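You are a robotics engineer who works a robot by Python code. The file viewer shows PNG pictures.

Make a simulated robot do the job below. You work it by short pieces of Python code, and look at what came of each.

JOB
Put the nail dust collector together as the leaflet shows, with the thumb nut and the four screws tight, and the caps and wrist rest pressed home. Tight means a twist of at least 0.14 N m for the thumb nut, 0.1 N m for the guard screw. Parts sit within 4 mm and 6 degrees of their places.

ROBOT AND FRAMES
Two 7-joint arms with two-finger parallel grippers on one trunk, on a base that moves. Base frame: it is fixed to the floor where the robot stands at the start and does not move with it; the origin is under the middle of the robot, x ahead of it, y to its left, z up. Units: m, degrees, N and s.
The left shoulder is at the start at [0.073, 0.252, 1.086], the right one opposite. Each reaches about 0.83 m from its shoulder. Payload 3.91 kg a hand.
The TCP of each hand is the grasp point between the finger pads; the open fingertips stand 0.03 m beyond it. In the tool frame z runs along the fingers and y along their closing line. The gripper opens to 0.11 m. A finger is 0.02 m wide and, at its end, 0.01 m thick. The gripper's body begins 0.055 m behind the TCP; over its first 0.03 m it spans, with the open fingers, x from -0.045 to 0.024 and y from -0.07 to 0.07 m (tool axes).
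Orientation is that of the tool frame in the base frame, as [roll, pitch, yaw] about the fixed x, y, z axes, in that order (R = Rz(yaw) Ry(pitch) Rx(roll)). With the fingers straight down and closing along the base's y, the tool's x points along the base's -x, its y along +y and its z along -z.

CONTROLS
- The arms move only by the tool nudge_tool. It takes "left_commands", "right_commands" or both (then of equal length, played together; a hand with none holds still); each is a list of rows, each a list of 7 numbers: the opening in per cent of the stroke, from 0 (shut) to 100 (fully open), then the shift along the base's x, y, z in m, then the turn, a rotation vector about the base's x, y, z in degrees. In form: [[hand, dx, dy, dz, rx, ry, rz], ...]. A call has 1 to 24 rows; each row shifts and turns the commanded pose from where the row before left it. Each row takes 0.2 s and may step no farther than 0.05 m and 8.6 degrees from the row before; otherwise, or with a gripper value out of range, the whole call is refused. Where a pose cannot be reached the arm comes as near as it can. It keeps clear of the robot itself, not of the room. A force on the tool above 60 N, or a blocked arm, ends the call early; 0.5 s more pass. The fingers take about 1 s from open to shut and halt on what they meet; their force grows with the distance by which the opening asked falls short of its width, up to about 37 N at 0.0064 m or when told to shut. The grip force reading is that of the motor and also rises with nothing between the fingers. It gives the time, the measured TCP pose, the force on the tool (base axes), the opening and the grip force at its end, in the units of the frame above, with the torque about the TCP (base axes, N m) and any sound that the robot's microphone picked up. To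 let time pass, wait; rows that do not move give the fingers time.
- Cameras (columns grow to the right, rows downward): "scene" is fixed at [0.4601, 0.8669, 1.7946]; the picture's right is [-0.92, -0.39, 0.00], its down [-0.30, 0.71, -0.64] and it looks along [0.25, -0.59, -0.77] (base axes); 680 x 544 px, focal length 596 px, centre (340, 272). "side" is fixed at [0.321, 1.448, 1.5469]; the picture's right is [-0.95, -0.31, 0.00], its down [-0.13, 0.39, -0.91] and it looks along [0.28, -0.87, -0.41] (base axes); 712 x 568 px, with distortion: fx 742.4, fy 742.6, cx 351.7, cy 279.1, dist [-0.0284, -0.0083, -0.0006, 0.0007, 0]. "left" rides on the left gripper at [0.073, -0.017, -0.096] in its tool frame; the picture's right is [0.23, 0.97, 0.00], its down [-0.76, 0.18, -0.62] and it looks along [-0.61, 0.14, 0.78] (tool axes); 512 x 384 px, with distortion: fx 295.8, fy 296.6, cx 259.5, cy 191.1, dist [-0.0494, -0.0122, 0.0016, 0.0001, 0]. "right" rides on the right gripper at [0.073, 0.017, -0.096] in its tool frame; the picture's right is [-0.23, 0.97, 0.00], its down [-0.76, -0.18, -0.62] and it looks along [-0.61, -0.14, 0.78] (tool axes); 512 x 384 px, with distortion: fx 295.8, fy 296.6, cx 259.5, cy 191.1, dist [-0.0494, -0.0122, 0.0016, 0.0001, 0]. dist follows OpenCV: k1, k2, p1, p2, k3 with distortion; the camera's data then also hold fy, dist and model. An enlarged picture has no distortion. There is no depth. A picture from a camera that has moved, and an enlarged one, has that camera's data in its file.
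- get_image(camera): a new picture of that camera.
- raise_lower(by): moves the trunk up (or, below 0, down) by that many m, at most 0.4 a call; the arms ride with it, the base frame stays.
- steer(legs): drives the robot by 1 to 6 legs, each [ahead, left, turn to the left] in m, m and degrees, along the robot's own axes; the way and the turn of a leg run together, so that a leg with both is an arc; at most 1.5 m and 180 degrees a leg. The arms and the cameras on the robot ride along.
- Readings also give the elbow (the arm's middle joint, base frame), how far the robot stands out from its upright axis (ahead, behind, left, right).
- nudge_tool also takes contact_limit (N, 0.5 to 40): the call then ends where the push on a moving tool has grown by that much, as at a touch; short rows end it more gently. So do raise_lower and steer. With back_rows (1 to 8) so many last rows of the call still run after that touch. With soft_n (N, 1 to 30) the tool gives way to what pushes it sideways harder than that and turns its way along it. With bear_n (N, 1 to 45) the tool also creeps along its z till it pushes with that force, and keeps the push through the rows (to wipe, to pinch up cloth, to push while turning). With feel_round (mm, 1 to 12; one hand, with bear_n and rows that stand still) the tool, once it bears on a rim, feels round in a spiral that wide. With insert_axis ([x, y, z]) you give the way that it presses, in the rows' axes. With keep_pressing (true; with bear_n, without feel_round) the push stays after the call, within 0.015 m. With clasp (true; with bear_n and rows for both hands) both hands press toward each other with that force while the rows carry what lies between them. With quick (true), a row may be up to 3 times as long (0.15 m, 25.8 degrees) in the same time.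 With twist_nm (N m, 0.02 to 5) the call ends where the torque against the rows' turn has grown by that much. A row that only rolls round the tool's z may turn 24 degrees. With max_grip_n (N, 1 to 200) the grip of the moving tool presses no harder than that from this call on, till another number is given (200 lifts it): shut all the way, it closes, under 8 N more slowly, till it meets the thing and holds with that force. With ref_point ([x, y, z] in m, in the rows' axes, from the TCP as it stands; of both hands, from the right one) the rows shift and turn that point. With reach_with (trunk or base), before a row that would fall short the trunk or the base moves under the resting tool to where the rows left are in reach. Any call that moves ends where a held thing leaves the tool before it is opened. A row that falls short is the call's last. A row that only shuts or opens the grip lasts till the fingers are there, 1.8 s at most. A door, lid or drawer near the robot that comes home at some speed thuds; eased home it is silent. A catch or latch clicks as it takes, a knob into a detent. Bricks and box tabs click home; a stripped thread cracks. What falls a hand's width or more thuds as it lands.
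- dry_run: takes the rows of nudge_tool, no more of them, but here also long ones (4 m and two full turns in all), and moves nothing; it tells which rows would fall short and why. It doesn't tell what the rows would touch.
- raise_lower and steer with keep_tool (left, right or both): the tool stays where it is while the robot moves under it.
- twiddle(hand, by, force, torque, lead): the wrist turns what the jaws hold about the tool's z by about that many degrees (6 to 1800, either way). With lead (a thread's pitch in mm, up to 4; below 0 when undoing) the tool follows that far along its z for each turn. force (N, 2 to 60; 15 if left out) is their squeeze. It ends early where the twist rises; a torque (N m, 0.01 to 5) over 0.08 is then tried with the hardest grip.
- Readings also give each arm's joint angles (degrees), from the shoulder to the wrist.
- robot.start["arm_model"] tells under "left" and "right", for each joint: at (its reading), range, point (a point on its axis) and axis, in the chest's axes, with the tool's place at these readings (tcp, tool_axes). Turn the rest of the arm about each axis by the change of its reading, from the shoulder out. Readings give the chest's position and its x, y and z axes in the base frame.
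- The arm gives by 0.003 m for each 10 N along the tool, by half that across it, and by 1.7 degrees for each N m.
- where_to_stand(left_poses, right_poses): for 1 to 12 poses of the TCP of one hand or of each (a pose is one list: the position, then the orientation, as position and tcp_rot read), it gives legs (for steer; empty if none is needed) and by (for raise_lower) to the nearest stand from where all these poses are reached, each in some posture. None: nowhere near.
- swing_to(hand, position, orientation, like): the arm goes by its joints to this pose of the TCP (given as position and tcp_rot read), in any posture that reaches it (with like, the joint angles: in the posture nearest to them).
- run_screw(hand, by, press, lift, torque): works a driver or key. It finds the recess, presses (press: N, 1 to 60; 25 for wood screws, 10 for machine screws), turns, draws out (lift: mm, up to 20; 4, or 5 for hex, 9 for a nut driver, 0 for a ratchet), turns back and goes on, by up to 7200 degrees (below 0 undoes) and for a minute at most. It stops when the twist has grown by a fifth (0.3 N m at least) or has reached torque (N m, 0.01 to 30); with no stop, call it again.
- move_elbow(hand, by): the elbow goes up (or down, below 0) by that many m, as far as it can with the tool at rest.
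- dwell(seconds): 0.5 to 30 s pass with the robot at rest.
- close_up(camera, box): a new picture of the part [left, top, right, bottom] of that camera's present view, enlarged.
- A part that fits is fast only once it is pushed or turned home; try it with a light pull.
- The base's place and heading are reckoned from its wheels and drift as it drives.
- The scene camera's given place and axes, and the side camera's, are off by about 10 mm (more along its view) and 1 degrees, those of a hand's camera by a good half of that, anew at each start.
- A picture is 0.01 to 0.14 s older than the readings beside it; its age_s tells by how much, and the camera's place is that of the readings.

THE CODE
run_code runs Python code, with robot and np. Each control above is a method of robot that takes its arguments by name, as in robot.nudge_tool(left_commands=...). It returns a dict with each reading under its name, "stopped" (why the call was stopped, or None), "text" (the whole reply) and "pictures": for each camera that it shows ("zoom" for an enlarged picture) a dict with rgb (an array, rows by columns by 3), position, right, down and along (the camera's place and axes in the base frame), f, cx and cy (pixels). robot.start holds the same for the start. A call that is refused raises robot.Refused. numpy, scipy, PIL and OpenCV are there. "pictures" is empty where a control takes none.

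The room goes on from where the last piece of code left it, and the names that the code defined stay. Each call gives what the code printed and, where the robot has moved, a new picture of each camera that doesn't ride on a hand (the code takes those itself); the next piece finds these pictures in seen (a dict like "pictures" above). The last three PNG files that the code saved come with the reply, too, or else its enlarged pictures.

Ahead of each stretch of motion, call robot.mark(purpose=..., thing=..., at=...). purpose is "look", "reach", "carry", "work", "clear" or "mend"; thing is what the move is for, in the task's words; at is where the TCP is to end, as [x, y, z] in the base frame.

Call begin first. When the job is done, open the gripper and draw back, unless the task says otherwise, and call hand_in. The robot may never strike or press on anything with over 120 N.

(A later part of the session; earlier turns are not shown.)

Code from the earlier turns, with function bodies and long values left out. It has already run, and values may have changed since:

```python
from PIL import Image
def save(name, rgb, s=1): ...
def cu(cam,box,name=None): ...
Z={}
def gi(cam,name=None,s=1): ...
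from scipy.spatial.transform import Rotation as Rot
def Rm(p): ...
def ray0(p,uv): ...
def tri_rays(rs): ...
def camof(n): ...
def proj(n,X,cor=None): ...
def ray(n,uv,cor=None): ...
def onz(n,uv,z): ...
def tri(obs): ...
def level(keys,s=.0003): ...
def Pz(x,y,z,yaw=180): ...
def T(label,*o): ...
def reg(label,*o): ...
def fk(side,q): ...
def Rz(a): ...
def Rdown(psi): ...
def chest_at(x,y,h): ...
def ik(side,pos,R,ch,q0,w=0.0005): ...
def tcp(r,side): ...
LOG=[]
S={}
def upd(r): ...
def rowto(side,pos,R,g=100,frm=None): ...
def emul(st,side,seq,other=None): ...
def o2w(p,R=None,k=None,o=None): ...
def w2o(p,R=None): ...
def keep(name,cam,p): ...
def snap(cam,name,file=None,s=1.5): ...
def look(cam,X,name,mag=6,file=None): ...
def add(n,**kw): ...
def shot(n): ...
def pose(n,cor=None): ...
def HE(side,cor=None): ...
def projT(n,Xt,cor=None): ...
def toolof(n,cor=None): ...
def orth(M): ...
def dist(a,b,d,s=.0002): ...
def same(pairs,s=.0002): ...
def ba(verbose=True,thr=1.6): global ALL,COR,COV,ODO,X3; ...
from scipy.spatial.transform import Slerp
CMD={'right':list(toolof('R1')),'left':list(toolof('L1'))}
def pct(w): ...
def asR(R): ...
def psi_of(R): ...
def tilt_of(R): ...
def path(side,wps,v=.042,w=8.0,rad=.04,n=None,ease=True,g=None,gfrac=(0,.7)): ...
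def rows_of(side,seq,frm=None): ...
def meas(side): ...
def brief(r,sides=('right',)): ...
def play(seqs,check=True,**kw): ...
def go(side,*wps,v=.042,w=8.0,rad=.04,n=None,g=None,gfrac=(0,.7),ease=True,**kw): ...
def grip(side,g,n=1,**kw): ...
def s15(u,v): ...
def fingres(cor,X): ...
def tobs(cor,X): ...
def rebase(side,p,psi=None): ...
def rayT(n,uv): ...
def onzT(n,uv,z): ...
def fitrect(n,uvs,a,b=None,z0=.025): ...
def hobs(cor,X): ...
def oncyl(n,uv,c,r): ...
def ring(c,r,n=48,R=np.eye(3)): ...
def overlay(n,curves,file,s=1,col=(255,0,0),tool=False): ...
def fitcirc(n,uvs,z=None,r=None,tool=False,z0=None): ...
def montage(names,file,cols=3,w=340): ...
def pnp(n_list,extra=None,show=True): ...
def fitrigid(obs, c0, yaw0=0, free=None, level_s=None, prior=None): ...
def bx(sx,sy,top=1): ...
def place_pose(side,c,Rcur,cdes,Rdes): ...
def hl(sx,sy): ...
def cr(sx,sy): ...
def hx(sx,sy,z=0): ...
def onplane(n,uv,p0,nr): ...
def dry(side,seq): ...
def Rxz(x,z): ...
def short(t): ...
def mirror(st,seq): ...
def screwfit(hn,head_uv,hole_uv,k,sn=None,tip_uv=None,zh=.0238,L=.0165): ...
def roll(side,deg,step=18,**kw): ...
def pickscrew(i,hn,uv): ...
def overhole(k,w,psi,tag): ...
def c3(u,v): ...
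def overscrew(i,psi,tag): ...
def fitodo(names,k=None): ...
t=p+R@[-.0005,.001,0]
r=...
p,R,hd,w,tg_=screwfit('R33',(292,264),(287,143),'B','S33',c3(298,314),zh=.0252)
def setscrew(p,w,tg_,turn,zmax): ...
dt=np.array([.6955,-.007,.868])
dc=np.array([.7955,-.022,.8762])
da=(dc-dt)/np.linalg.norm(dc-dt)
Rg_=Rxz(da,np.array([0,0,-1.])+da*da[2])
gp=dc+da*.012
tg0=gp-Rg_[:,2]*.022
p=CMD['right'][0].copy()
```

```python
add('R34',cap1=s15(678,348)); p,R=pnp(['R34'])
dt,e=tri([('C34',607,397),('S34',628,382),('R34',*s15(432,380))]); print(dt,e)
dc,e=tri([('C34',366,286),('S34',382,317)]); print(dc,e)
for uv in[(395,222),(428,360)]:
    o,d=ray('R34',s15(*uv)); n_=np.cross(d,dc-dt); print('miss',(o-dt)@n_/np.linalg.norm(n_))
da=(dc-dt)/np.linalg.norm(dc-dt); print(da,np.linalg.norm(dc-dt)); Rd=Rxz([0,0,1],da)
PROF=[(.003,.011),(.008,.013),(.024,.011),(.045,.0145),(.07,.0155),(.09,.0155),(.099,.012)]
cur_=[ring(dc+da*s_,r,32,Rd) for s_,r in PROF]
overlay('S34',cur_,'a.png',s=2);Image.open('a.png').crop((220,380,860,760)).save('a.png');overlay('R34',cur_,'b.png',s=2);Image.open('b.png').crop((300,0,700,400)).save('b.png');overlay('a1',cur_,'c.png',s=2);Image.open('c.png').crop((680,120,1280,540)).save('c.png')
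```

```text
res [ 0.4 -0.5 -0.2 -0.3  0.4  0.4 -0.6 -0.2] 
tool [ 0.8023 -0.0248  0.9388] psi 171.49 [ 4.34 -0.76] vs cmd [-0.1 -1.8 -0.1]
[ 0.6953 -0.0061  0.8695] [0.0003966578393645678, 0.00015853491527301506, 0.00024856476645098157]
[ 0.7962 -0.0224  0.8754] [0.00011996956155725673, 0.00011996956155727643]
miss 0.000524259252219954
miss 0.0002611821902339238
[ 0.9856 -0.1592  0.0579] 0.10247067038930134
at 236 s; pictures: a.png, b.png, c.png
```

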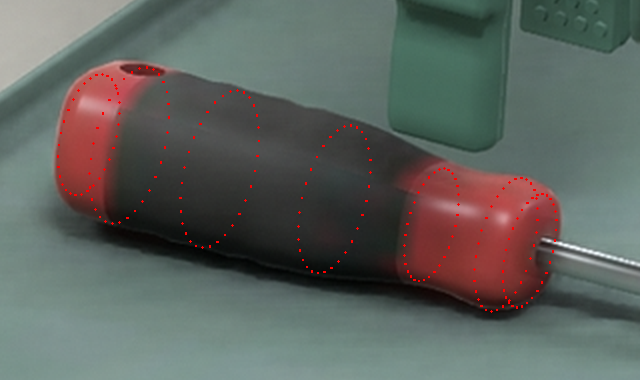

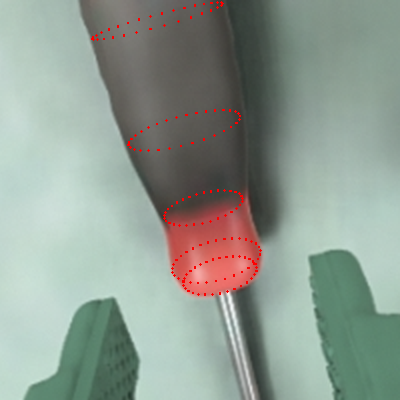

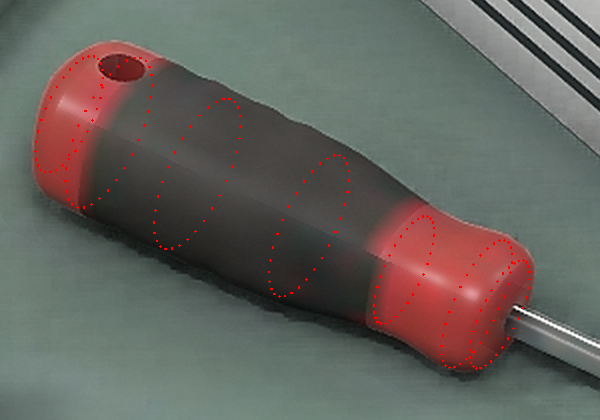

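```python
dc=np.array([.7960,-.0218,.8765]); dt=np.array([.6953,-.0061,.869]); da=(dc-dt)/np.linalg.norm(dc-dt)
Rg_=Rxz(da,np.array([0,0,-1.])+da*da[2]); gp=dc+da*.012; tg0=gp-Rg_[:,2]*.0215
rebase('right',p)
go('right',(tg0-Rg_[:,2]*.015,Rg_),(tg0,),v=.016,g=pct(.04))
grip('right',0,max_grip_n=200)
DRV_PICK=(CMD['right'][0].copy(),CMD['right'][1].copy())
look('right',gp,'R35',mag=1.8,file='a.png')
HO=np.array([.655,.36,1.10])
for az in(60,75,90):
    Rho=Rxz([0,0,1],Rz(az)@[1,0,0])
    pr=HO-Rho[:,2]*.0215
    print(az,dry('right',[(tg0+[0,0,.1],Rg_),([.74,.12,1.08],Slerp([0,1],Rot.from_matrix([Rg_,Rho]))(.45).as_matrix()),(pr,Rho)]))
    ch=(np.array(S['chest position']),np.array(S['chest axes']).T)
    q,e,el=ik('right',*w2o(pr,Rho),ch,np.array(S['right_joint angles'])); print(q.round(0),e,el)
for psi in(-90,-45,0,45,90,135,180):
    out=[]
    for X in [HO+[0,0,.1],HO+[0,0,.05],X3['HA']+[0,0,.175],X3['HD']+[0,0,.175]]:
        q,e,el=ik('left',*w2o(X,Rdown(psi)),ch,np.array([140,15,-70,85,-70,105,0.]),w=.002); out.append((q.round(0).astype(int).tolist(),round(e,3)))
    print(psi,out)
```

```text
right t 237.6 p [ 0.8069 -0.0205  0.8981] d [ 0.6  2.9 -0.7] psi 171.0 tilt [ 4.3 -0.8] w 0.04 gf 0.1 F [-0.2, -0.6, -0.7] T [0.02, 0.0, 0.01] q [131, 51, -107, 76, -84, 79, 34]
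  >> right joints allow a turn about the tool's z of: [140.0, -200.0]
right t 238.1 p [ 0.8069 -0.0206  0.8981] d [ 0.6  2.8 -0.7] psi 171.0 tilt [ 4.3 -0.8] w 0.0265 gf 36.9 F [-0.2, 0.0, 0.6] T [0.01, 0.02, -0.03] q [131, 51, -107, 76, -84, 79, 34]
  >> left_mean force: [-0.02, 0.01, -0.1] | right_mean force: [-0.04, -0.43, 0.31] | right joints allow a turn about the tool's z of: [140.0, -200.0]
60 every row is in reach
[  94.   49.  -57.  138. -146.   32.   48.] 2.1787183322967403e-08 [ 0.4845 -0.1156  0.9927]
75 every row is in reach
[111.  55. -76. 129. -86.   8.  -5.] 3.8418629783827374e-08 [ 0.4789 -0.1371  1.0566]
90 every row is in reach
[ 93.  45. -53. 117. -49.  34. -46.] 3.4217285396569175e-07 [ 0.4936 -0.1031  0.9853]
-90 [([166, 3, -102, 69, -44, 99, 153], np.float64(0.0)), ([165, 5, -105, 77, -45, 91, 156], np.float64(0.0)), ([147, 2, -97, 49, -66, 103, 137], np.float64(0.0)), ([158, 32, -102, 95, -58, 96, 151], np.float64(0.0))]
-45 [([148, 2, -73, 69, -68, 115, -151], np.float64(0.0)), ([139, 4, -69, 77, -75, 115, -146], np.float64(0.0)), ([135, 2, -71, 52, -90, 113, -172], np.float64(0.005)), ([135, 30, -70, 95, -74, 115, -155], np.float64(0.0))]
0 [([148, 2, -73, 69, -68, 115, -106], np.float64(0.0)), ([139, 4, -69, 77, -75, 115, -101], np.float64(0.0)), ([139, 1, -79, 49, -83, 110, -131], np.float64(0.0)), ([135, 30, -70, 95, -74, 115, -110], np.float64(0.0))]
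45 [([148, 2, -73, 69, -68, 115, -61], np.float64(0.0)), ([140, 4, -70, 77, -74, 114, -56], np.float64(0.0)), ([139, 1, -80, 49, -82, 110, -86], np.float64(0.0)), ([135, 30, -70, 95, -74, 115, -65], np.float64(0.0))]
90 [([148, 2, -73, 69, -68, 115, -16], np.float64(0.0)), ([142, 5, -73, 77, -72, 112, -12], np.float64(0.0)), ([140, 1, -81, 49, -81, 110, -41], np.float64(0.0)), ([136, 31, -72, 95, -73, 114, -20], np.float64(0.0))]
135 [([150, 3, -76, 69, -66, 113, 29], np.float64(0.0)), ([145, 6, -78, 77, -68, 108, 32], np.float64(0.0)), ([140, 2, -82, 49, -80, 109, 4], np.float64(0.0)), ([140, 32, -77, 95, -70, 110, 23], np.float64(0.0))]
180 [([154, 4, -82, 69, -61, 110, 72], np.float64(0.0)), ([150, 6, -84, 77, -63, 104, 75], np.float64(0.0)), ([141, 2, -84, 49, -78, 108, 49], np.float64(0.0)), ([144, 32, -83, 95, -67, 107, 67], np.float64(0.0))]
at 238 s; pictures: scene, side, a.png
```

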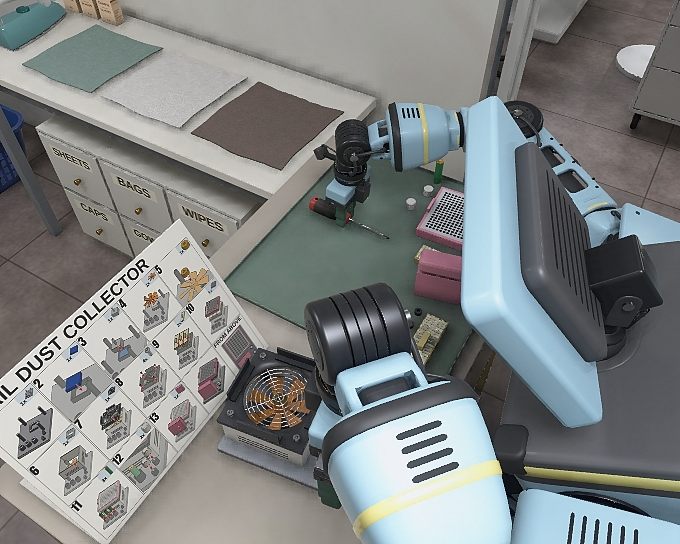

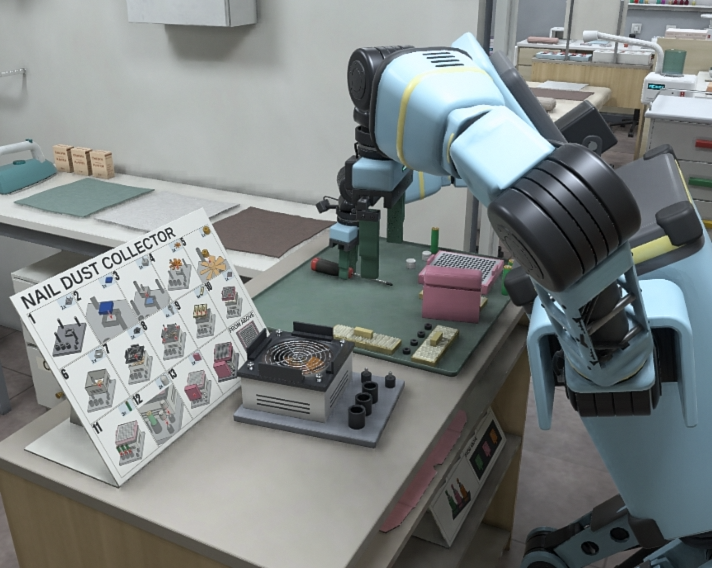

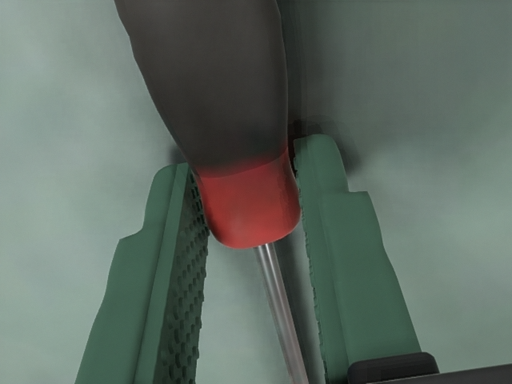

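```python
HO=np.array([.66,.35,1.085]); ax=np.array([0,np.sin(np.radians(20)),np.cos(np.radians(20))])
Rho=Rxz(ax,[0,ax[2],-ax[1]]); Rlh=Rxz([-1,0,0],-ax)
pl0=HO+ax*(.088+.03+.022)
po,Ro=w2o(pl0,Rlh)
q,e,el=ik('left',po,Ro,ch,np.array([140,15,-80,85,-70,95,-100.]),w=.002); print(q.round(0),e,el)
robot.mark(purpose='reach',thing='screwdriver',at=w2o(HO+ax*.048).tolist())
try:
    r=upd(robot.swing_to(hand='left',position=po.tolist(),orientation=Rot.from_matrix(Ro).as_euler('xyz',degrees=True).tolist(),like=q.tolist()))
    CMD['left']=[pl0.copy(),Rlh.copy()]; brief(r,('left','right')); print(r['left_elbow'])
except robot.Refused as ex: print(ex)
```

```text
[ 146.   18.  -71.   80.  -62.  100. -106.] 3.7568664250202325e-08 [0.5445 0.6957 1.2357]
it found no way there; nothing moved
at 238 s; pictures: scene, side
```

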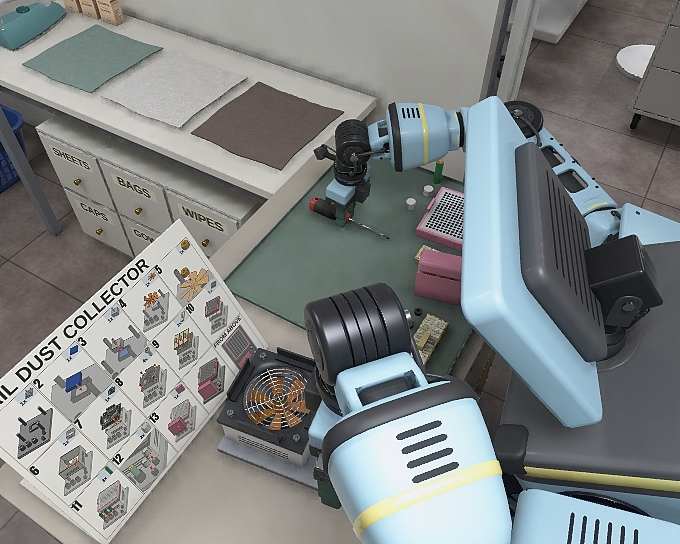

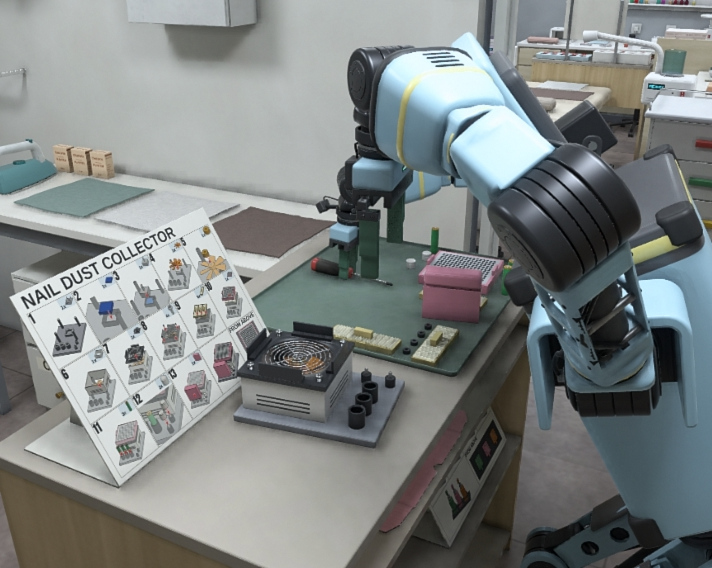

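```python
q0=np.array(S['left_joint angles'])
def jpath(q1,n=21):
    out=[]
    for s in np.linspace(0,1,n):
        p,R,pts,_=fk('left',q0+(q1-q0)*s); out.append((ch[0]+ch[1]@p,ch[0]+ch[1]@pts[3],ch[0]+ch[1]@pts[5]))
    return np.array(out)
def dev(J):
    a,b=J[0,0],J[-1,0]; u=(b-a); t=np.clip((J[:,0]-a)@u/(u@u),0,1); return np.linalg.norm(J[:,0]-(a+t[:,None]*u),axis=1).max(), min(a[2],b[2])-J[:,0,2].min()
J=jpath(q); print(dev(J)); print(J[::2].reshape(-1,9).round(2))
res=[]
for X in [(.66,.5,1.1),(.62,.6,1.05),(.6,.7,1.05),(.6,.7,1.12),(.55,.8,1.05),(.6,.8,1.12),(.6,.8,1.2),(.5,.9,1.05),(.55,.9,1.12),(.55,.9,1.2),(.7,.7,1.15),(.7,.6,1.2)]:
    for seed in ([140,50,-80,100,-70,100,-100.],[110,60,-50,100,-80,110,-100.],[165,60,-110,100,-50,90,-100.]):
        qq,e,el=ik('left',X,Rdown(0),ch,np.array(seed),w=.002)
        if e<.002: print(X,qq.round(0),np.round(dev(jpath(qq)),2))
```

```text
(np.float64(0.22583482301863936), np.float64(0.0649889930801899))
[[0.54 0.61 1.23 0.33 0.82 1.34 0.54 0.61 1.42]
 [0.54 0.7  1.25 0.28 0.87 1.3  0.51 0.73 1.43]
 [0.53 0.77 1.24 0.24 0.92 1.24 0.49 0.84 1.42]
 [0.54 0.82 1.22 0.24 0.94 1.17 0.48 0.92 1.37]
 [0.56 0.83 1.18 0.27 0.95 1.11 0.5  0.96 1.31]
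 [0.6  0.8  1.16 0.33 0.94 1.06 0.56 0.95 1.27]
 [0.65 0.75 1.15 0.39 0.92 1.05 0.62 0.9  1.26]
 [0.68 0.66 1.17 0.46 0.88 1.06 0.68 0.82 1.27]
 [0.69 0.56 1.19 0.52 0.83 1.11 0.7  0.7  1.32]
 [0.68 0.47 1.21 0.54 0.76 1.17 0.69 0.58 1.36]
 [0.65 0.39 1.22 0.54 0.7  1.24 0.65 0.45 1.4 ]]
(0.66, 0.5, 1.1) [ 141.   31.  -82.   97.  -69.  106. -110.] [0.23 0.02]
(0.66, 0.5, 1.1) [ 131.   28.  -68.   97.  -76.  115. -107.] [0.24 0.03]
(0.66, 0.5, 1.1) [ 159.   30. -106.   97.  -57.   91. -117.] [0.21 0.  ]
(0.62, 0.6, 1.05) [ 137.   51.  -82.  115.  -71.  104. -114.] [0.21 0.  ]
(0.62, 0.6, 1.05) [ 121.   47.  -63.  115.  -77.  115. -110.] [0.22 0.01]
(0.62, 0.6, 1.05) [ 160.   49. -111.  115.  -63.   89. -120.] [0.2 0. ]
(0.6, 0.7, 1.05) [ 137.   67.  -81.  117.  -73.  108. -127.] [0.18 0.  ]
(0.6, 0.7, 1.05) [ 122.   64.  -62.  117.  -76.  115. -125.] [0.17 0.  ]
(0.6, 0.7, 1.05) [ 164.   65. -113.  117.  -67.   97. -131.] [0.18 0.  ]
(0.6, 0.7, 1.12) [ 146.   62.  -81.  110.  -66.  115. -127.] [0.17 0.02]
(0.6, 0.7, 1.12) [ 146.   62.  -81.  110.  -66.  115. -127.] [0.17 0.02]
(0.6, 0.7, 1.12) [ 168.   61. -109.  110.  -61.  105. -132.] [0.17 0.02]
(0.55, 0.8, 1.05) [ 139.   84.  -80.  119.  -74.  113. -142.] [0.13 0.  ]
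(0.55, 0.8, 1.05) [ 123.   83.  -64.  119.  -75.  115. -142.] [0.13 0.  ]
(0.55, 0.8, 1.05) [ 167.   84. -111.  119.  -73.  110. -143.] [0.15 0.  ]
(0.6, 0.8, 1.12) [ 162.   72. -101.  102.  -70.  115. -147.] [0.14 0.03]
(0.6, 0.8, 1.12) [ 162.   72. -101.  102.  -70.  115. -147.] [0.14 0.03]
(0.6, 0.8, 1.12) [ 170.   71. -110.  102.  -69.  112. -148.] [0.14 0.03]
(0.5, 0.9, 1.05) [ 116.   99.  -58.  113.  -78.  115. -163.] [0.1 0. ]
(0.5, 0.9, 1.05) [ 113.   99.  -55.  113.  -77.  114. -163.] [0.1 0. ]
(0.5, 0.9, 1.05) [ 116.   99.  -58.  113.  -78.  115. -163.] [0.1 0. ]
(0.55, 0.9, 1.12) [  42.  112.    8.   98.  -65.  105. -170.] [0.04 0.  ]
(0.7, 0.7, 1.15) [ 149.   48.  -87.   83.  -73.  115. -141.] [0.23 0.06]
(0.7, 0.7, 1.15) [ 149.   48.  -87.   83.  -73.  115. -141.] [0.23 0.06]
(0.7, 0.7, 1.15) [ 163.   47. -111.   83.  -63.  105. -146.] [0.22 0.06]
(0.7, 0.6, 1.2) [ 154.   34.  -89.   77.  -66.  115. -132.] [0.26 0.09]
(0.7, 0.6, 1.2) [ 154.   34.  -89.   77.  -66.  115. -132.] [0.26 0.09]
(0.7, 0.6, 1.2) [ 165.   33. -106.   77.  -56.  107. -137.] [0.25 0.09]
at 238 s; pictures: none, as the robot has not moved
```

```python
c=[]
for X in [pl0,pl0+[0,.05,-.03],pl0+[-.02,.08,-.05],pl0+[-.04,.12,-.07],pl0+[-.05,.18,-.1],pl0+[-.06,.25,-.12]]:
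    for seed in ([146,18,-71,80,-62,100,-106.],[162,25,-100,85,-50,85,-110.]):
        po,Ro=w2o(X,Rlh); qq,e,el=ik('left',po,Ro,ch,np.array(seed),w=.002); d=dev(jpath(qq)); print(X,qq.round(0),np.round(d,3),round(e,4))
        if e<.002 and d[0]<.205 and d[1]<.05: c.append((X,po,Ro,qq))
for X,po,Ro,qq in c:
    try:
        r=upd(robot.swing_to(hand='left',position=po.tolist(),orientation=Rot.from_matrix(Ro).as_euler('xyz',degrees=True).tolist(),like=qq.tolist()))
        CMD['left']=[X.copy(),Rlh.copy()]; print(X); brief(r,('left','right')); print(r['left_elbow']); break
    except robot.Refused as ex: print(X,ex)
```

```text
[0.66   0.3979 1.2166] [ 146.   18.  -71.   80.  -61.  100. -106.] [0.226 0.065] 0.0
[0.66   0.3979 1.2166] [ 161.   20.  -94.   80.  -44.   87. -116.] [0.21  0.048] 0.0
[0.66   0.4479 1.1866] [ 142.   27.  -71.   89.  -62.   99. -107.] [0.216 0.046] 0.0
[0.66   0.4479 1.1866] [ 160.   29.  -96.   89.  -46.   85. -117.] [0.203 0.029] 0.0
[0.64   0.4779 1.1666] [ 140.   34.  -70.   98.  -61.   98. -106.] [0.204 0.03 ] 0.0
[0.64   0.4779 1.1666] [ 160.   35.  -97.   98.  -47.   83. -116.] [0.193 0.014] 0.0
[0.62   0.5179 1.1466] [ 138.   42.  -69.  107.  -60.   97. -106.] [0.196 0.016] 0.0
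[0.62   0.5179 1.1466] [ 161.   44.  -98.  107.  -48.   83. -117.] [0.188 0.002] 0.0
[0.61   0.5779 1.1166] [ 135.   53.  -69.  113.  -59.   97. -112.] [0.197 0.004] 0.0
[0.61   0.5779 1.1166] [ 160.   55. -100.  113.  -50.   84. -121.] [0.193 0.   ] 0.0
[0.6    0.6479 1.0966] [ 134.   65.  -71.  115.  -59.   99. -122.] [0.185 0.001] 0.0
[0.6    0.6479 1.0966] [ 160.   66. -102.  115.  -53.   89. -129.] [0.19 0.  ] 0.0
[0.66   0.4479 1.1866] it found no way there; nothing moved
[0.64   0.4779 1.1666] it found no way there; nothing moved
[0.64   0.4779 1.1666] it found no way there; nothing moved
[0.62   0.5179 1.1466]
left t 243.7 p [0.6206 0.5168 1.1461] d [ 0.6 -1.1 -0.5] psi 0.1 tilt [ -0.2 -19.7] w 0.1099 gf 0.1 F [0.4, -0.2, 0.7] T [0.01, -0.01, -0.01] q [135, 41, -65, 107, -62, 100, -105]
right t 243.7 p [ 0.807  -0.0205  0.8981] d [ 0.7  2.9 -0.7] psi 171.0 tilt [ 4.4 -0.8] w 0.0264 gf 37.4 F [-0.2, 0.2, 0.2] T [-0.03, 0.03, 0.0] q [131, 51, -107, 76, -84, 79, 34]
[0.5107, 0.8178, 1.1631]
at 244 s; pictures: scene, side
```

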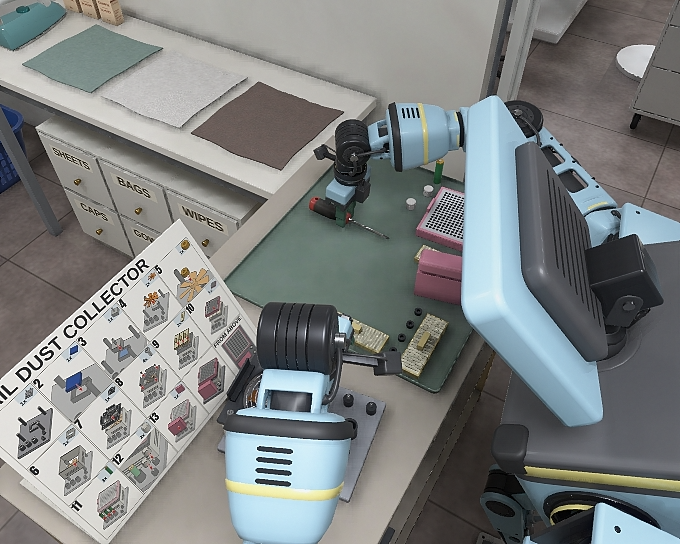

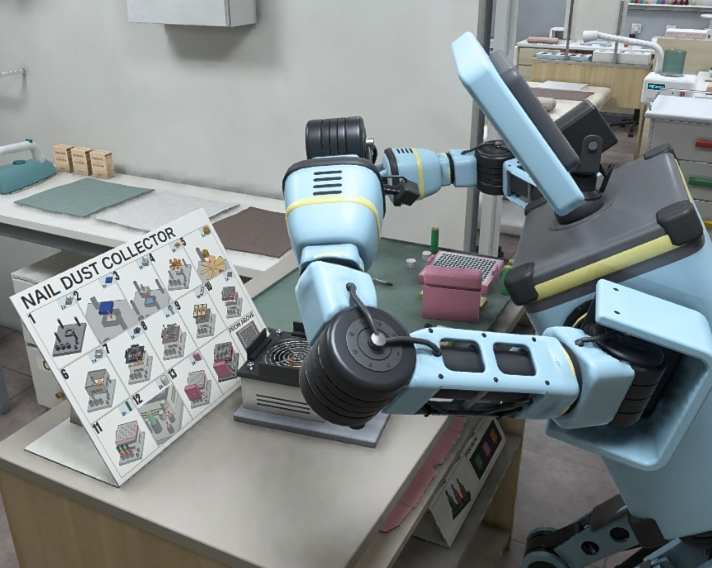

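```python
pr=HO-Rho[:,2]*.0215
sl=Slerp([0,1],Rot.from_matrix([CMD['right'][1],Rho]))
p0=CMD['right'][0]
qr=path('right',[(p0+[0,0,.11],sl(.08).as_matrix()),([.72,.14,1.075],sl(.6).as_matrix()),(pr+[0,-.05,-.012],Rho),(pr,)],v=.035,w=7.5,rad=.04)
ql=path('left',[(pl0,)],n=14,g=pct(.048))
print(len(qr),len(ql))
robot.mark(purpose='carry',thing='screwdriver',at=w2o(pr).tolist())
play({'right':qr,'left':ql}); print(S['left_elbow'],S['right_elbow'])
snap('left','L36','a.png');snap('right','R36','b.png')
```

```text
20 14
right t 248.4 p [0.6614 0.3313 1.0926] d [1.4 1.5 0.2] psi -89.5 tilt [ 0.  53.9] w 0.0264 gf 37.1 F [-0.4, 0.4, -0.6] T [0.0, -0.04, 0.0] q [121, 50, -78, 114, -47, 39, -40]
left t 248.4 p [0.6601 0.398  1.218 ] d [0.1 0.2 1.4] psi -0.0 tilt [ -0.1 -19.5] w 0.0485 gf 0.1 F [0.3, 0.4, -0.2] T [-0.01, 0.02, 0.02] q [144, 17, -68, 80, -63, 102, -105]
  >> left joints allow a turn about the tool's z of: [70.0, -290.0] | right joints allow a turn about the tool's z of: [280.0, -150.0]
[0.5492, 0.6927, 1.2294] [0.5018, -0.115, 1.0989]
at 248 s; pictures: scene, side, a.png, b.png
```

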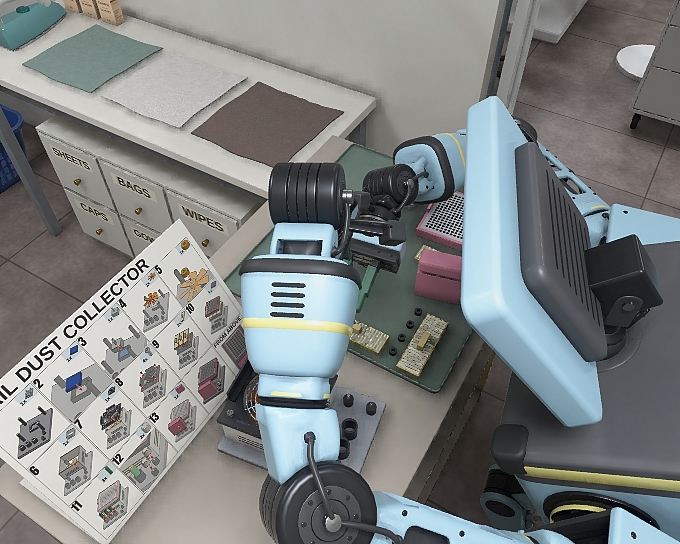

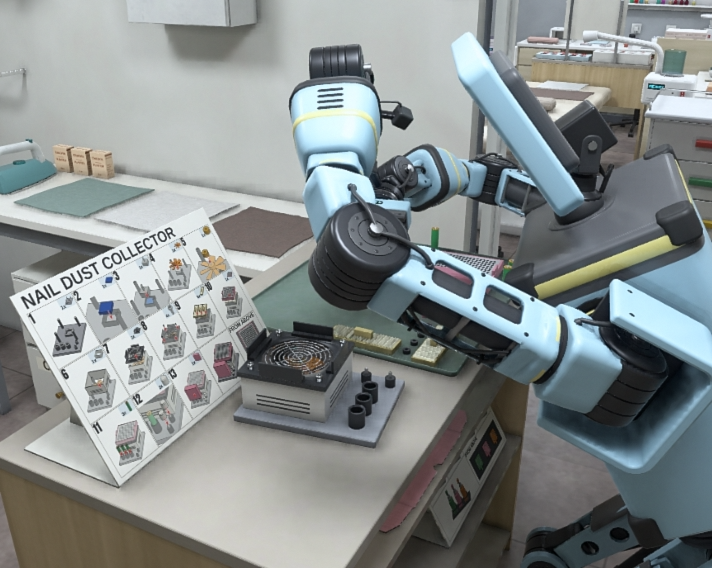

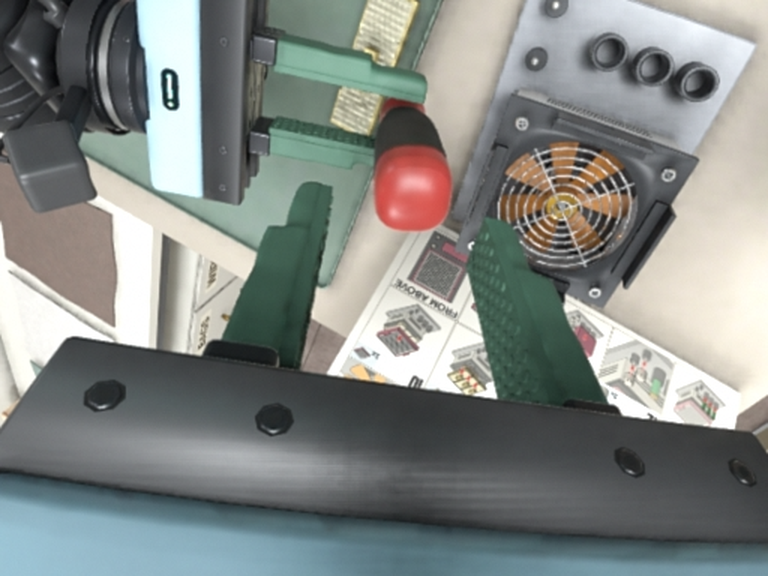

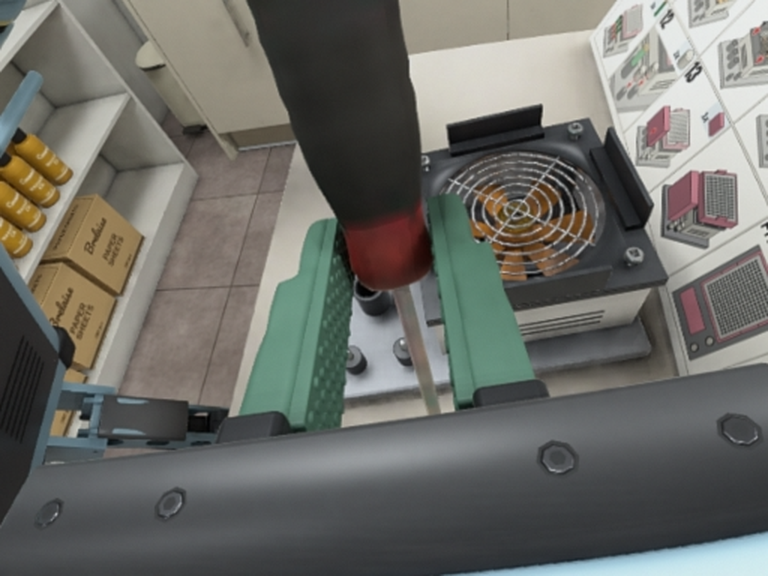

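```python
for k in 'ABCD': X3['h'+k]=np.r_[X3['post'+k][:2],.9515]
keep('L36_a','left',cu('left',[190,20,350,160],'a.png'));keep('L36_b','left',cu('left',[320,0,500,210],'b.png'));keep('R36_a','right',cu('right',[220,70,450,280],'c.png'))
pL,RL=toolof('L36');pR,RR=toolof('R36');print(pL,pR)
for n in('L36_b','R36_a'): print(n,{k:proj(n,X3[k]).round(0).tolist() for k in['hA','hB','hC','hD','pin1','pin2','tube1','tube2','tube3']})
print(proj('L36_a',np.array([HO+ax*s for s in(-.114,-.012,0,.088)])))
```

```text
[0.6602 0.3962 1.2178] [0.6596 0.3317 1.0922]
L36_b {'hA': [117.0, 304.0], 'hB': [173.0, 164.0], 'hC': [255.0, 356.0], 'hD': [345.0, 220.0], 'pin1': [189.0, 90.0], 'pin2': [217.0, 21.0], 'tube1': [279.0, 77.0], 'tube2': [333.0, 93.0], 'tube3': [388.0, 110.0]}
R36_a {'hA': [412.0, 185.0], 'hB': [183.0, 226.0], 'hC': [341.0, 32.0], 'hD': [155.0, 74.0], 'pin1': [131.0, 291.0], 'pin2': [65.0, 302.0], 'tube1': [90.0, 223.0], 'tube2': [87.0, 180.0], 'tube3': [84.0, 140.0]}
[[240.7122  78.0403]
 [246.7674 155.9993]
 [247.7519 168.6752]
 [258.404  305.8189]]
at 248 s; pictures: a.png, b.png, c.png
```

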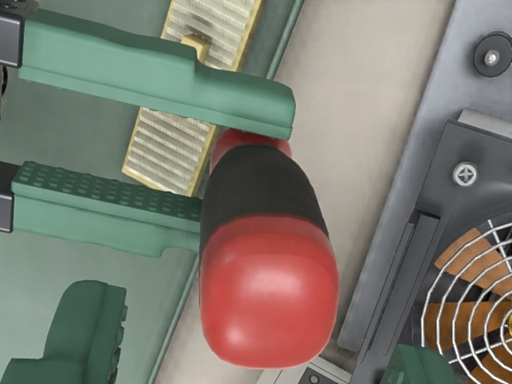

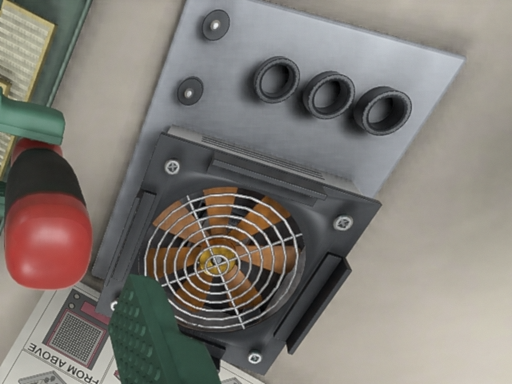

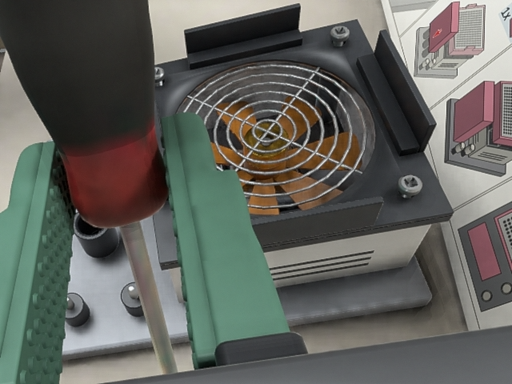

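```python
add('L36_b',hB=(172,167),hC=(254,358),hD=(343,222),pin1=(188,93),pin2=(215,24),tube1=(277,81),tube2=(330,96),tube3=(385,113))
add('R36_a',hA=(410,184),hC=(339,33))
pL,RL=pnp(['L36_b']);pR,RR=pnp(['R36_a'])
def planeof(n,uvs):
    D=np.array([ray(n,uv)[1] for uv in uvs]); nn=np.linalg.svd(D)[2][-1]; return ray(n,uvs[0])[0],nn
def axisof(pl):
    (o1,n1),(o2,n2)=pl; a=np.cross(n1,n2); a/=np.linalg.norm(a); a*=np.sign(a[2])
    return np.linalg.solve(np.array([n1,n2,a]),[n1@o1,n2@o2,a@HO]),a
c0,a0=axisof([planeof('L36_a',[(269.5,285),(262.5,222),(251.5,152)]),planeof('R36_a',[(131,228),(164,355),(107,135),(76,20)])])
print(c0,a0,ax,np.degrees(np.arctan2(a0[1],a0[2])),'in right',RR.T@(c0-pR),RR.T@a0,'in left',RL.T@(c0+a0*.088-pL),RL.T@a0)
def sq(c,h,R,n=48,e=3.):
    t=np.linspace(0,2*np.pi,n,endpoint=False); f=lambda x:np.sign(x)*np.abs(x)**(2/e); return c+(np.c_[f(np.cos(t)),f(np.sin(t)),0*t]*h)@R.T
Rd=Rxz([1,0,0],a0)
PROF=[(.002,.0105),(.008,.013),(.024,.0115),(.045,.015),(.07,.0158),(.088,.0155),(.099,.011)]
cur_=[sq(c0+a0*(s_-.012),r,Rd) for s_,r in PROF]+[np.array([c0+a0*s_ for s_ in np.arange(-.114,.09,.004)])]
overlay('L36_a',cur_,'a.png',s=2,col=(255,255,0));Image.open('a.png').crop((300,120,800,768)).save('a.png');overlay('R36',cur_,'b.png',s=2,col=(255,255,0));Image.open('b.png').crop((280,0,720,600)).save('b.png')
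```

```text
res [-0.3  0.8 -0.1 -0.  -0.3 -0.8  0.6  0.2  1.  -0.4 -0.  -0.8 -0.1 -0.3 -0.6  0.7  0.3  1.5  0.  -1.   0.1  0. ] 
tool [0.6592 0.3963 1.2176] psi 0.03 [ -0.12 -19.49] vs cmd [-0.8 -1.6  1.1]
res [ 0.2 -0.9  0.1  1.   0.1 -0.4 -0.5  0.5 -0.5  0.2] 
tool [0.6601 0.3313 1.0924] psi -89.58 [ 0.08 53.83] vs cmd [0.1 1.6 0. ]
[0.6603 0.3528 1.0839] [0.0088 0.356  0.9345] [0.     0.342  0.9397] 20.853290404066588 in right [-0.0006  0.0001  0.023 ] [0.9998 0.0113 0.0141] in left [-0.0019  0.0061  0.0525] [-0.0068  0.017  -0.9998]
at 248 s; pictures: a.png, b.png
```

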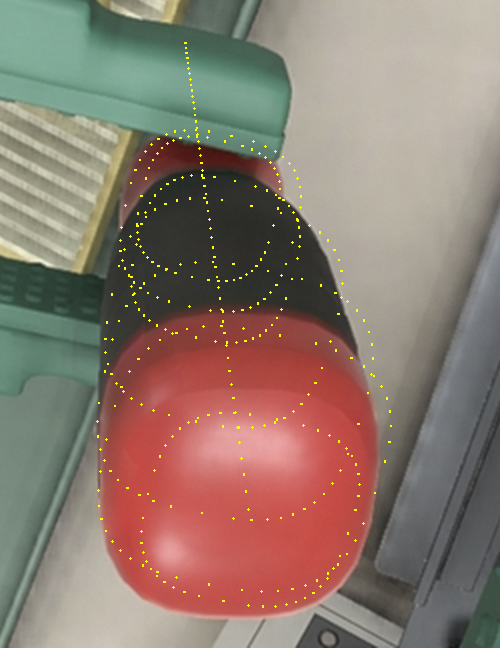

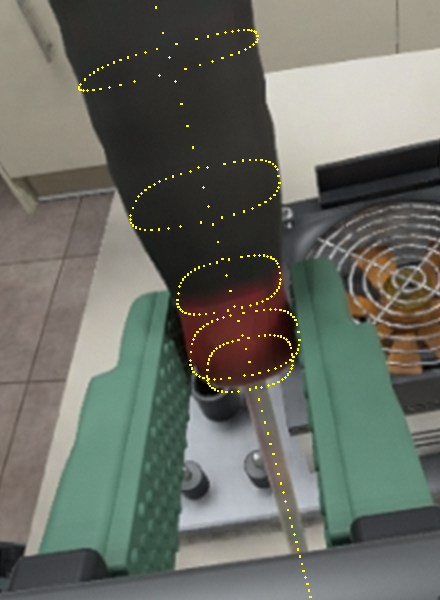

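```python
rebase('right',pR); CMD['left']=[pL.copy(),RL.copy()]
Rl2=Rxz([-1,0,0],-a0)
robot.mark(purpose='reach',thing='screwdriver',at=w2o(c0+a0*.049).tolist())
go('left',(c0+a0*.124,Rl2),(c0+a0*.049,),v=.016,rad=.005,g=pct(.040),gfrac=(.3,1))
snap('left','L37');snap('right','R37','b.png');keep('L37_a','left',cu('left',[150,60,390,260],'a.png'));keep('L37_b','left',cu('left',[320,0,512,210],'c.png'))
```

```text
left t 250.7 p [0.6624 0.3714 1.1292] d [ 1.8  1.2 -0.5] psi -0.0 tilt [ -0.1 -20.5] w 0.0402 gf 0.1 F [-0.6, 0.1, -0.2] T [-0.03, 0.0, 0.01] q [135, 18, -71, 91, -70, 92, -102]
  >> left joints allow a turn about the tool's z of: [70.0, -290.0]
at 251 s; pictures: scene, side, b.png, a.png, c.png
```

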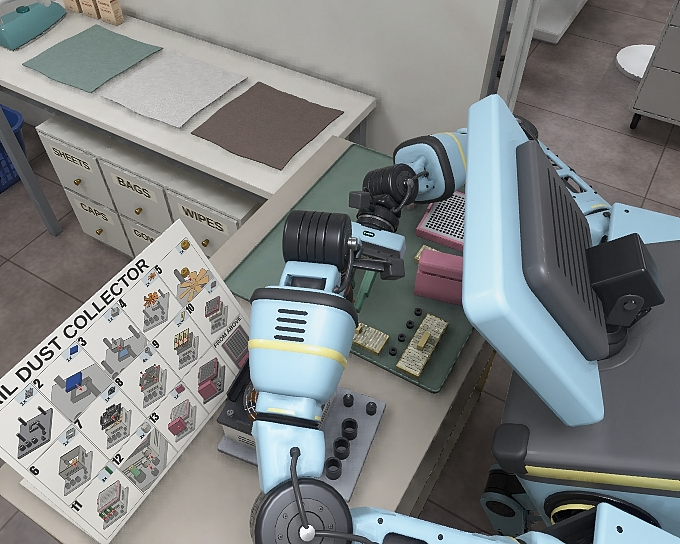

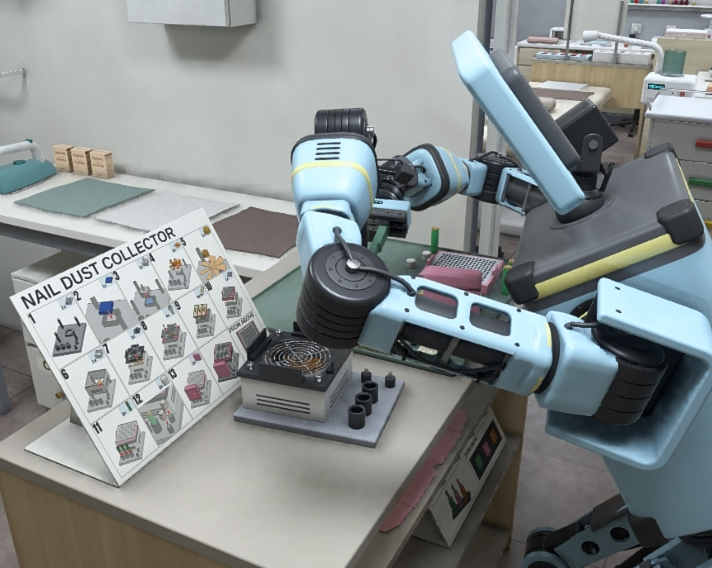

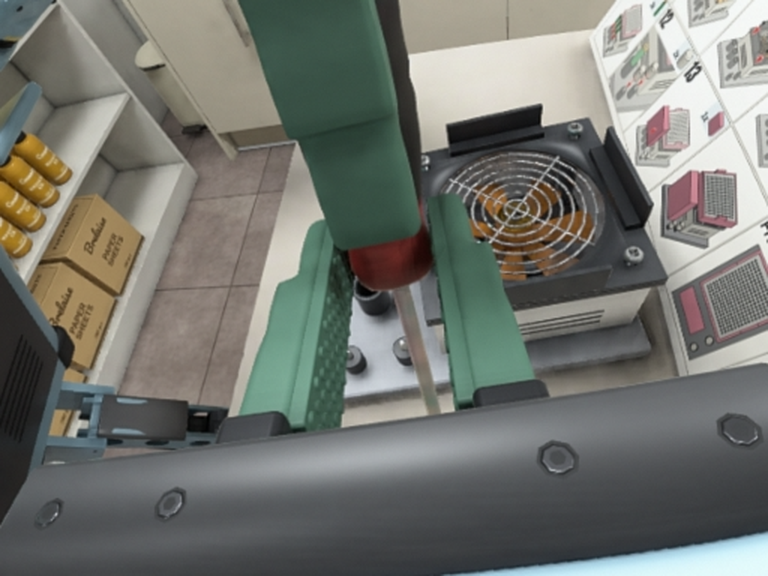

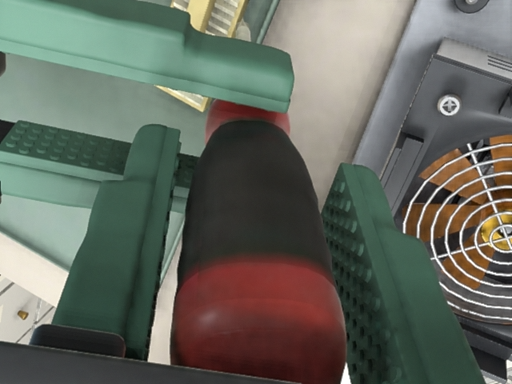

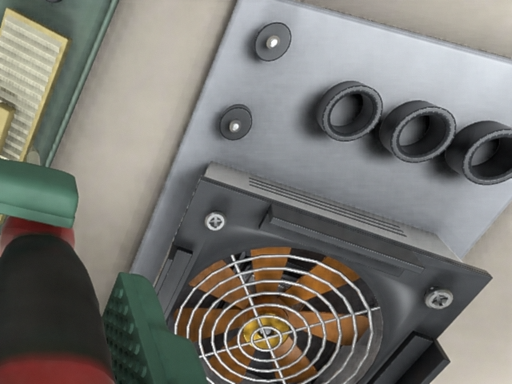

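```python
add('L37_b',hB=(215,221),hD=(439,299),pin1=(234,127),pin2=(272,43),tube1=(350,111),tube2=(420,134))
pL,RL=pnp(['L37_b'])
c1,a1=axisof([planeof('L37_a',[(258,345),(255,275),(248.5,122)]),planeof('R36_a',[(131,228),(164,355),(107,135),(76,20)])])
for s in(-.114,0,.049,.088): print(s,(RL.T@(c1+a1*s-pL)*1e3).round(1),(RL.T@(c0+a0*s-pL)*1e3).round(1))
# left finger as seen from the right camera
for uv in[(337,250),(421,234),(299,140),(398,118),(245,0),(374,0)]:
    X=onplane('R37',s15(*uv),pL+RL@[0,-.029 if uv[1]>200 else -.033,0],RL[:,1]); print((RL.T@(X-pL)*1e3).round(1))
```

```text
res [-0.  -1.1 -0.6 -0.8  0.6  2.2  1.5  0.2 -0.7 -0.2 -1.1 -0.4 -0.4  1.5 -0.8 -1.1 -0.8  0. ] 
tool [0.6614 0.3704 1.1302] psi 0.02 [ -0.23 -20.56] vs cmd [0.7 0.2 0.5]
-0.114 [  1.4  -0.5 163.5] [  1.5   0.5 163.5]
0 [ 0.8 -0.8 49.5] [ 1.   0.1 49.5]
0.049 [ 0.6 -0.9  0.5] [ 0.7 -0.   0.5]
0.088 [  0.4  -1.  -38.5] [  0.5  -0.1 -38.5]
[  9.7 -29.   29.7]
[-10.1 -29.   29.9]
[  8.4 -33.    2. ]
[-10.7 -33.    2.2]
[  9.1 -33.  -21.9]
[-10.9 -33.  -17. ]
at 251 s; pictures: none, as the robot has not moved
```

```python
pc_,Rc_=CMD['left']
Rn=Rot.from_rotvec(np.cross(Rc_[:,2],Rc_@np.array([.004,.001,1]))).as_matrix()@Rc_
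pn=pc_+Rc_@[.0009,-.0006,0]
play({'left':[(pn,Rn,pct(.036))]},check=False)
r=grip('left',0,max_grip_n=200); brief(r,('right',))
HAND={'left':[x.copy() for x in CMD['left']],'right':[x.copy() for x in CMD['right']]}
robot.mark(purpose='clear',thing='screwdriver',at=w2o(CMD['right'][0]-Rho[:,2]*.07).tolist())
grip('right',pct(.05))
go('right',(CMD['right'][0]-Rho[:,2]*.075,),v=.03,g=100)
brief(LOG[-1],('left',))
snap('left','L38');snap('right','R38','b.png');p,R=toolof('L38');look('left',p+R@[0,0,.13],'L38_a',mag=6,file='a.png')
```

```text
left t 251.3 p [0.662  0.3711 1.129 ] d [ 2.3  1.5 -1. ] psi -0.6 tilt [ -0.8 -20.7] w 0.0364 gf 0.0 F [0.2, 0.1, -0.6] T [0.0, -0.02, 0.0] q [135, 18, -71, 91, -69, 92, -102]
  >> left joints allow a turn about the tool's z of: [70.0, -290.0]
left t 251.9 p [0.662  0.3709 1.1292] d [ 2.3  1.3 -0.8] psi -0.5 tilt [ -0.7 -20.8] w 0.029 gf 36.9 F [0.5, -0.3, 0.2] T [-0.02, -0.01, 0.02] q [135, 18, -71, 91, -69, 92, -102]
  >> left_mean force: [0.03, -0.14, 0.46] | right_mean force: [0.04, 0.13, -1.02] | left joints allow a turn about the tool's z of: [70.0, -290.0]
right t 251.9 p [0.6613 0.331  1.0924] d [ 1.2 -0.3  0. ] psi -89.6 tilt [-0.1 53.9] w 0.0264 gf 37.3 F [-0.4, 1.1, -1.0] T [-0.07, 0.03, 0.0] q [121, 50, -79, 114, -47, 39, -40]
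  >> left_mean force: [0.03, -0.14, 0.46] | right_mean force: [0.04, 0.13, -1.02] | left joints allow a turn about the tool's z of: [70.0, -290.0]
right t 252.5 p [0.6615 0.3309 1.0926] d [ 1.4 -0.4  0.2] psi -89.6 tilt [ 0.  53.8] w 0.0501 gf 0.1 F [-0.2, 0.0, -0.7] T [-0.03, 0.0, 0.02] q [121, 50, -79, 114, -47, 39, -40]
  >> left_mean force: [0.58, -0.15, 0.4] | right_mean force: [-0.44, -0.09, -0.92] | right joints allow a turn about the tool's z of: [280.0, -150.0]
right t 253.8 p [0.6602 0.2608 1.1182] d [ 0.1 -0.   0.2] psi -89.5 tilt [ 0.  53.8] w 0.1098 gf 0.1 F [0.0, 0.4, 1.4] T [-0.02, -0.01, 0.02] q [119, 59, -72, 113, -40, 49, -46]
  >> right joints allow a turn about the tool's z of: [260.0, -140.0]
left t 253.8 p [0.6625 0.3716 1.1287] d [ 2.8  2.  -1.3] psi -0.4 tilt [ -0.7 -20.7] w 0.029 gf 36.7 F [0.0, -0.5, 0.8] T [0.03, -0.05, -0.01] q [135, 18, -71, 91, -69, 92, -102]
  >> right joints allow a turn about the tool's z of: [260.0, -140.0]
at 254 s; pictures: scene, side, b.png, a.png
```

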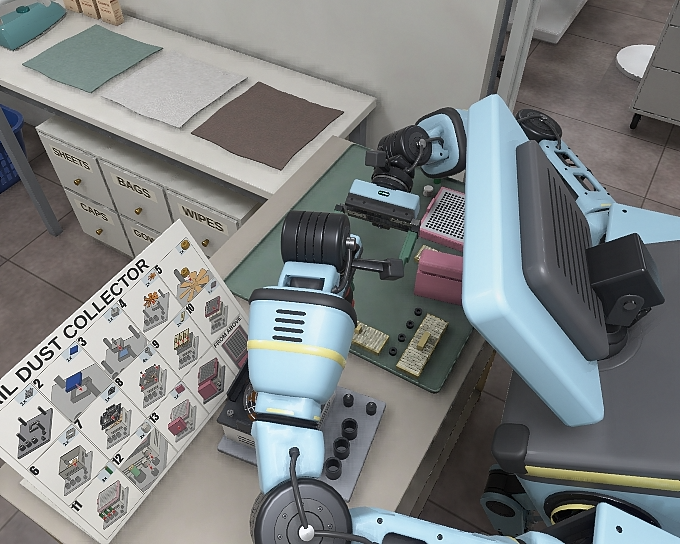

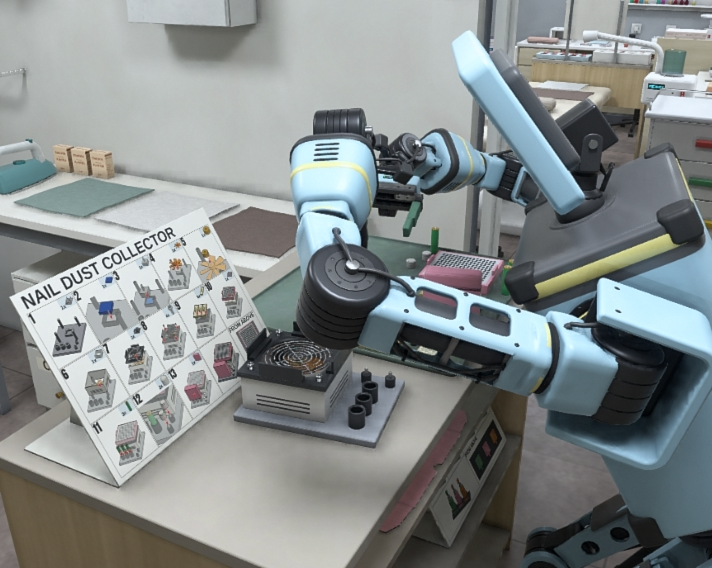

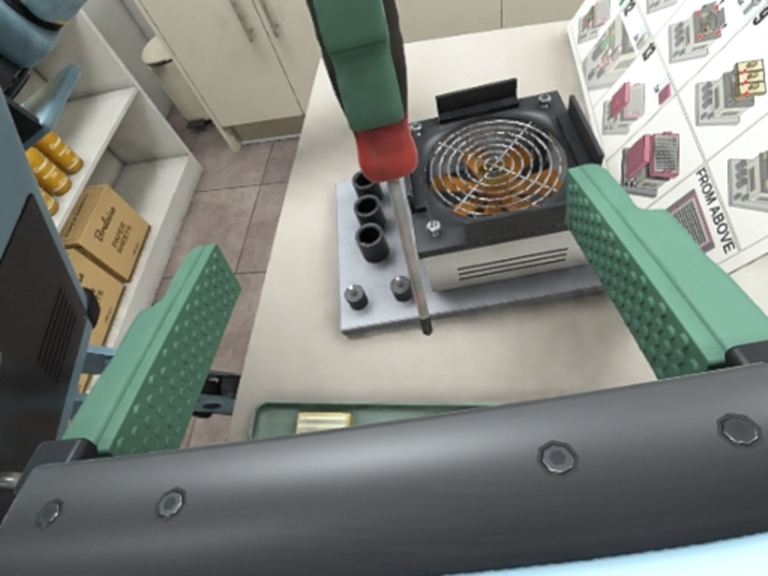

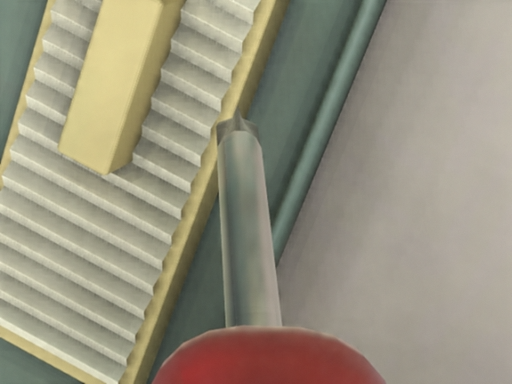

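```python
keep('R38_a','right',cu('right',[210,110,370,230],'a.png'));keep('R38_b','right',cu('right',[230,45,390,165],'b.png'));keep('L38_b','left',cu('left',[320,0,512,210],'c.png'))
print(onzT('L38_a',(238,128),.155),onzT('L38_a',(252,325),.095))
```

```text
[ 0.0005 -0.0023  0.155 ] [-0.0034 -0.0004  0.095 ]
at 254 s; pictures: a.png, b.png, c.png
```

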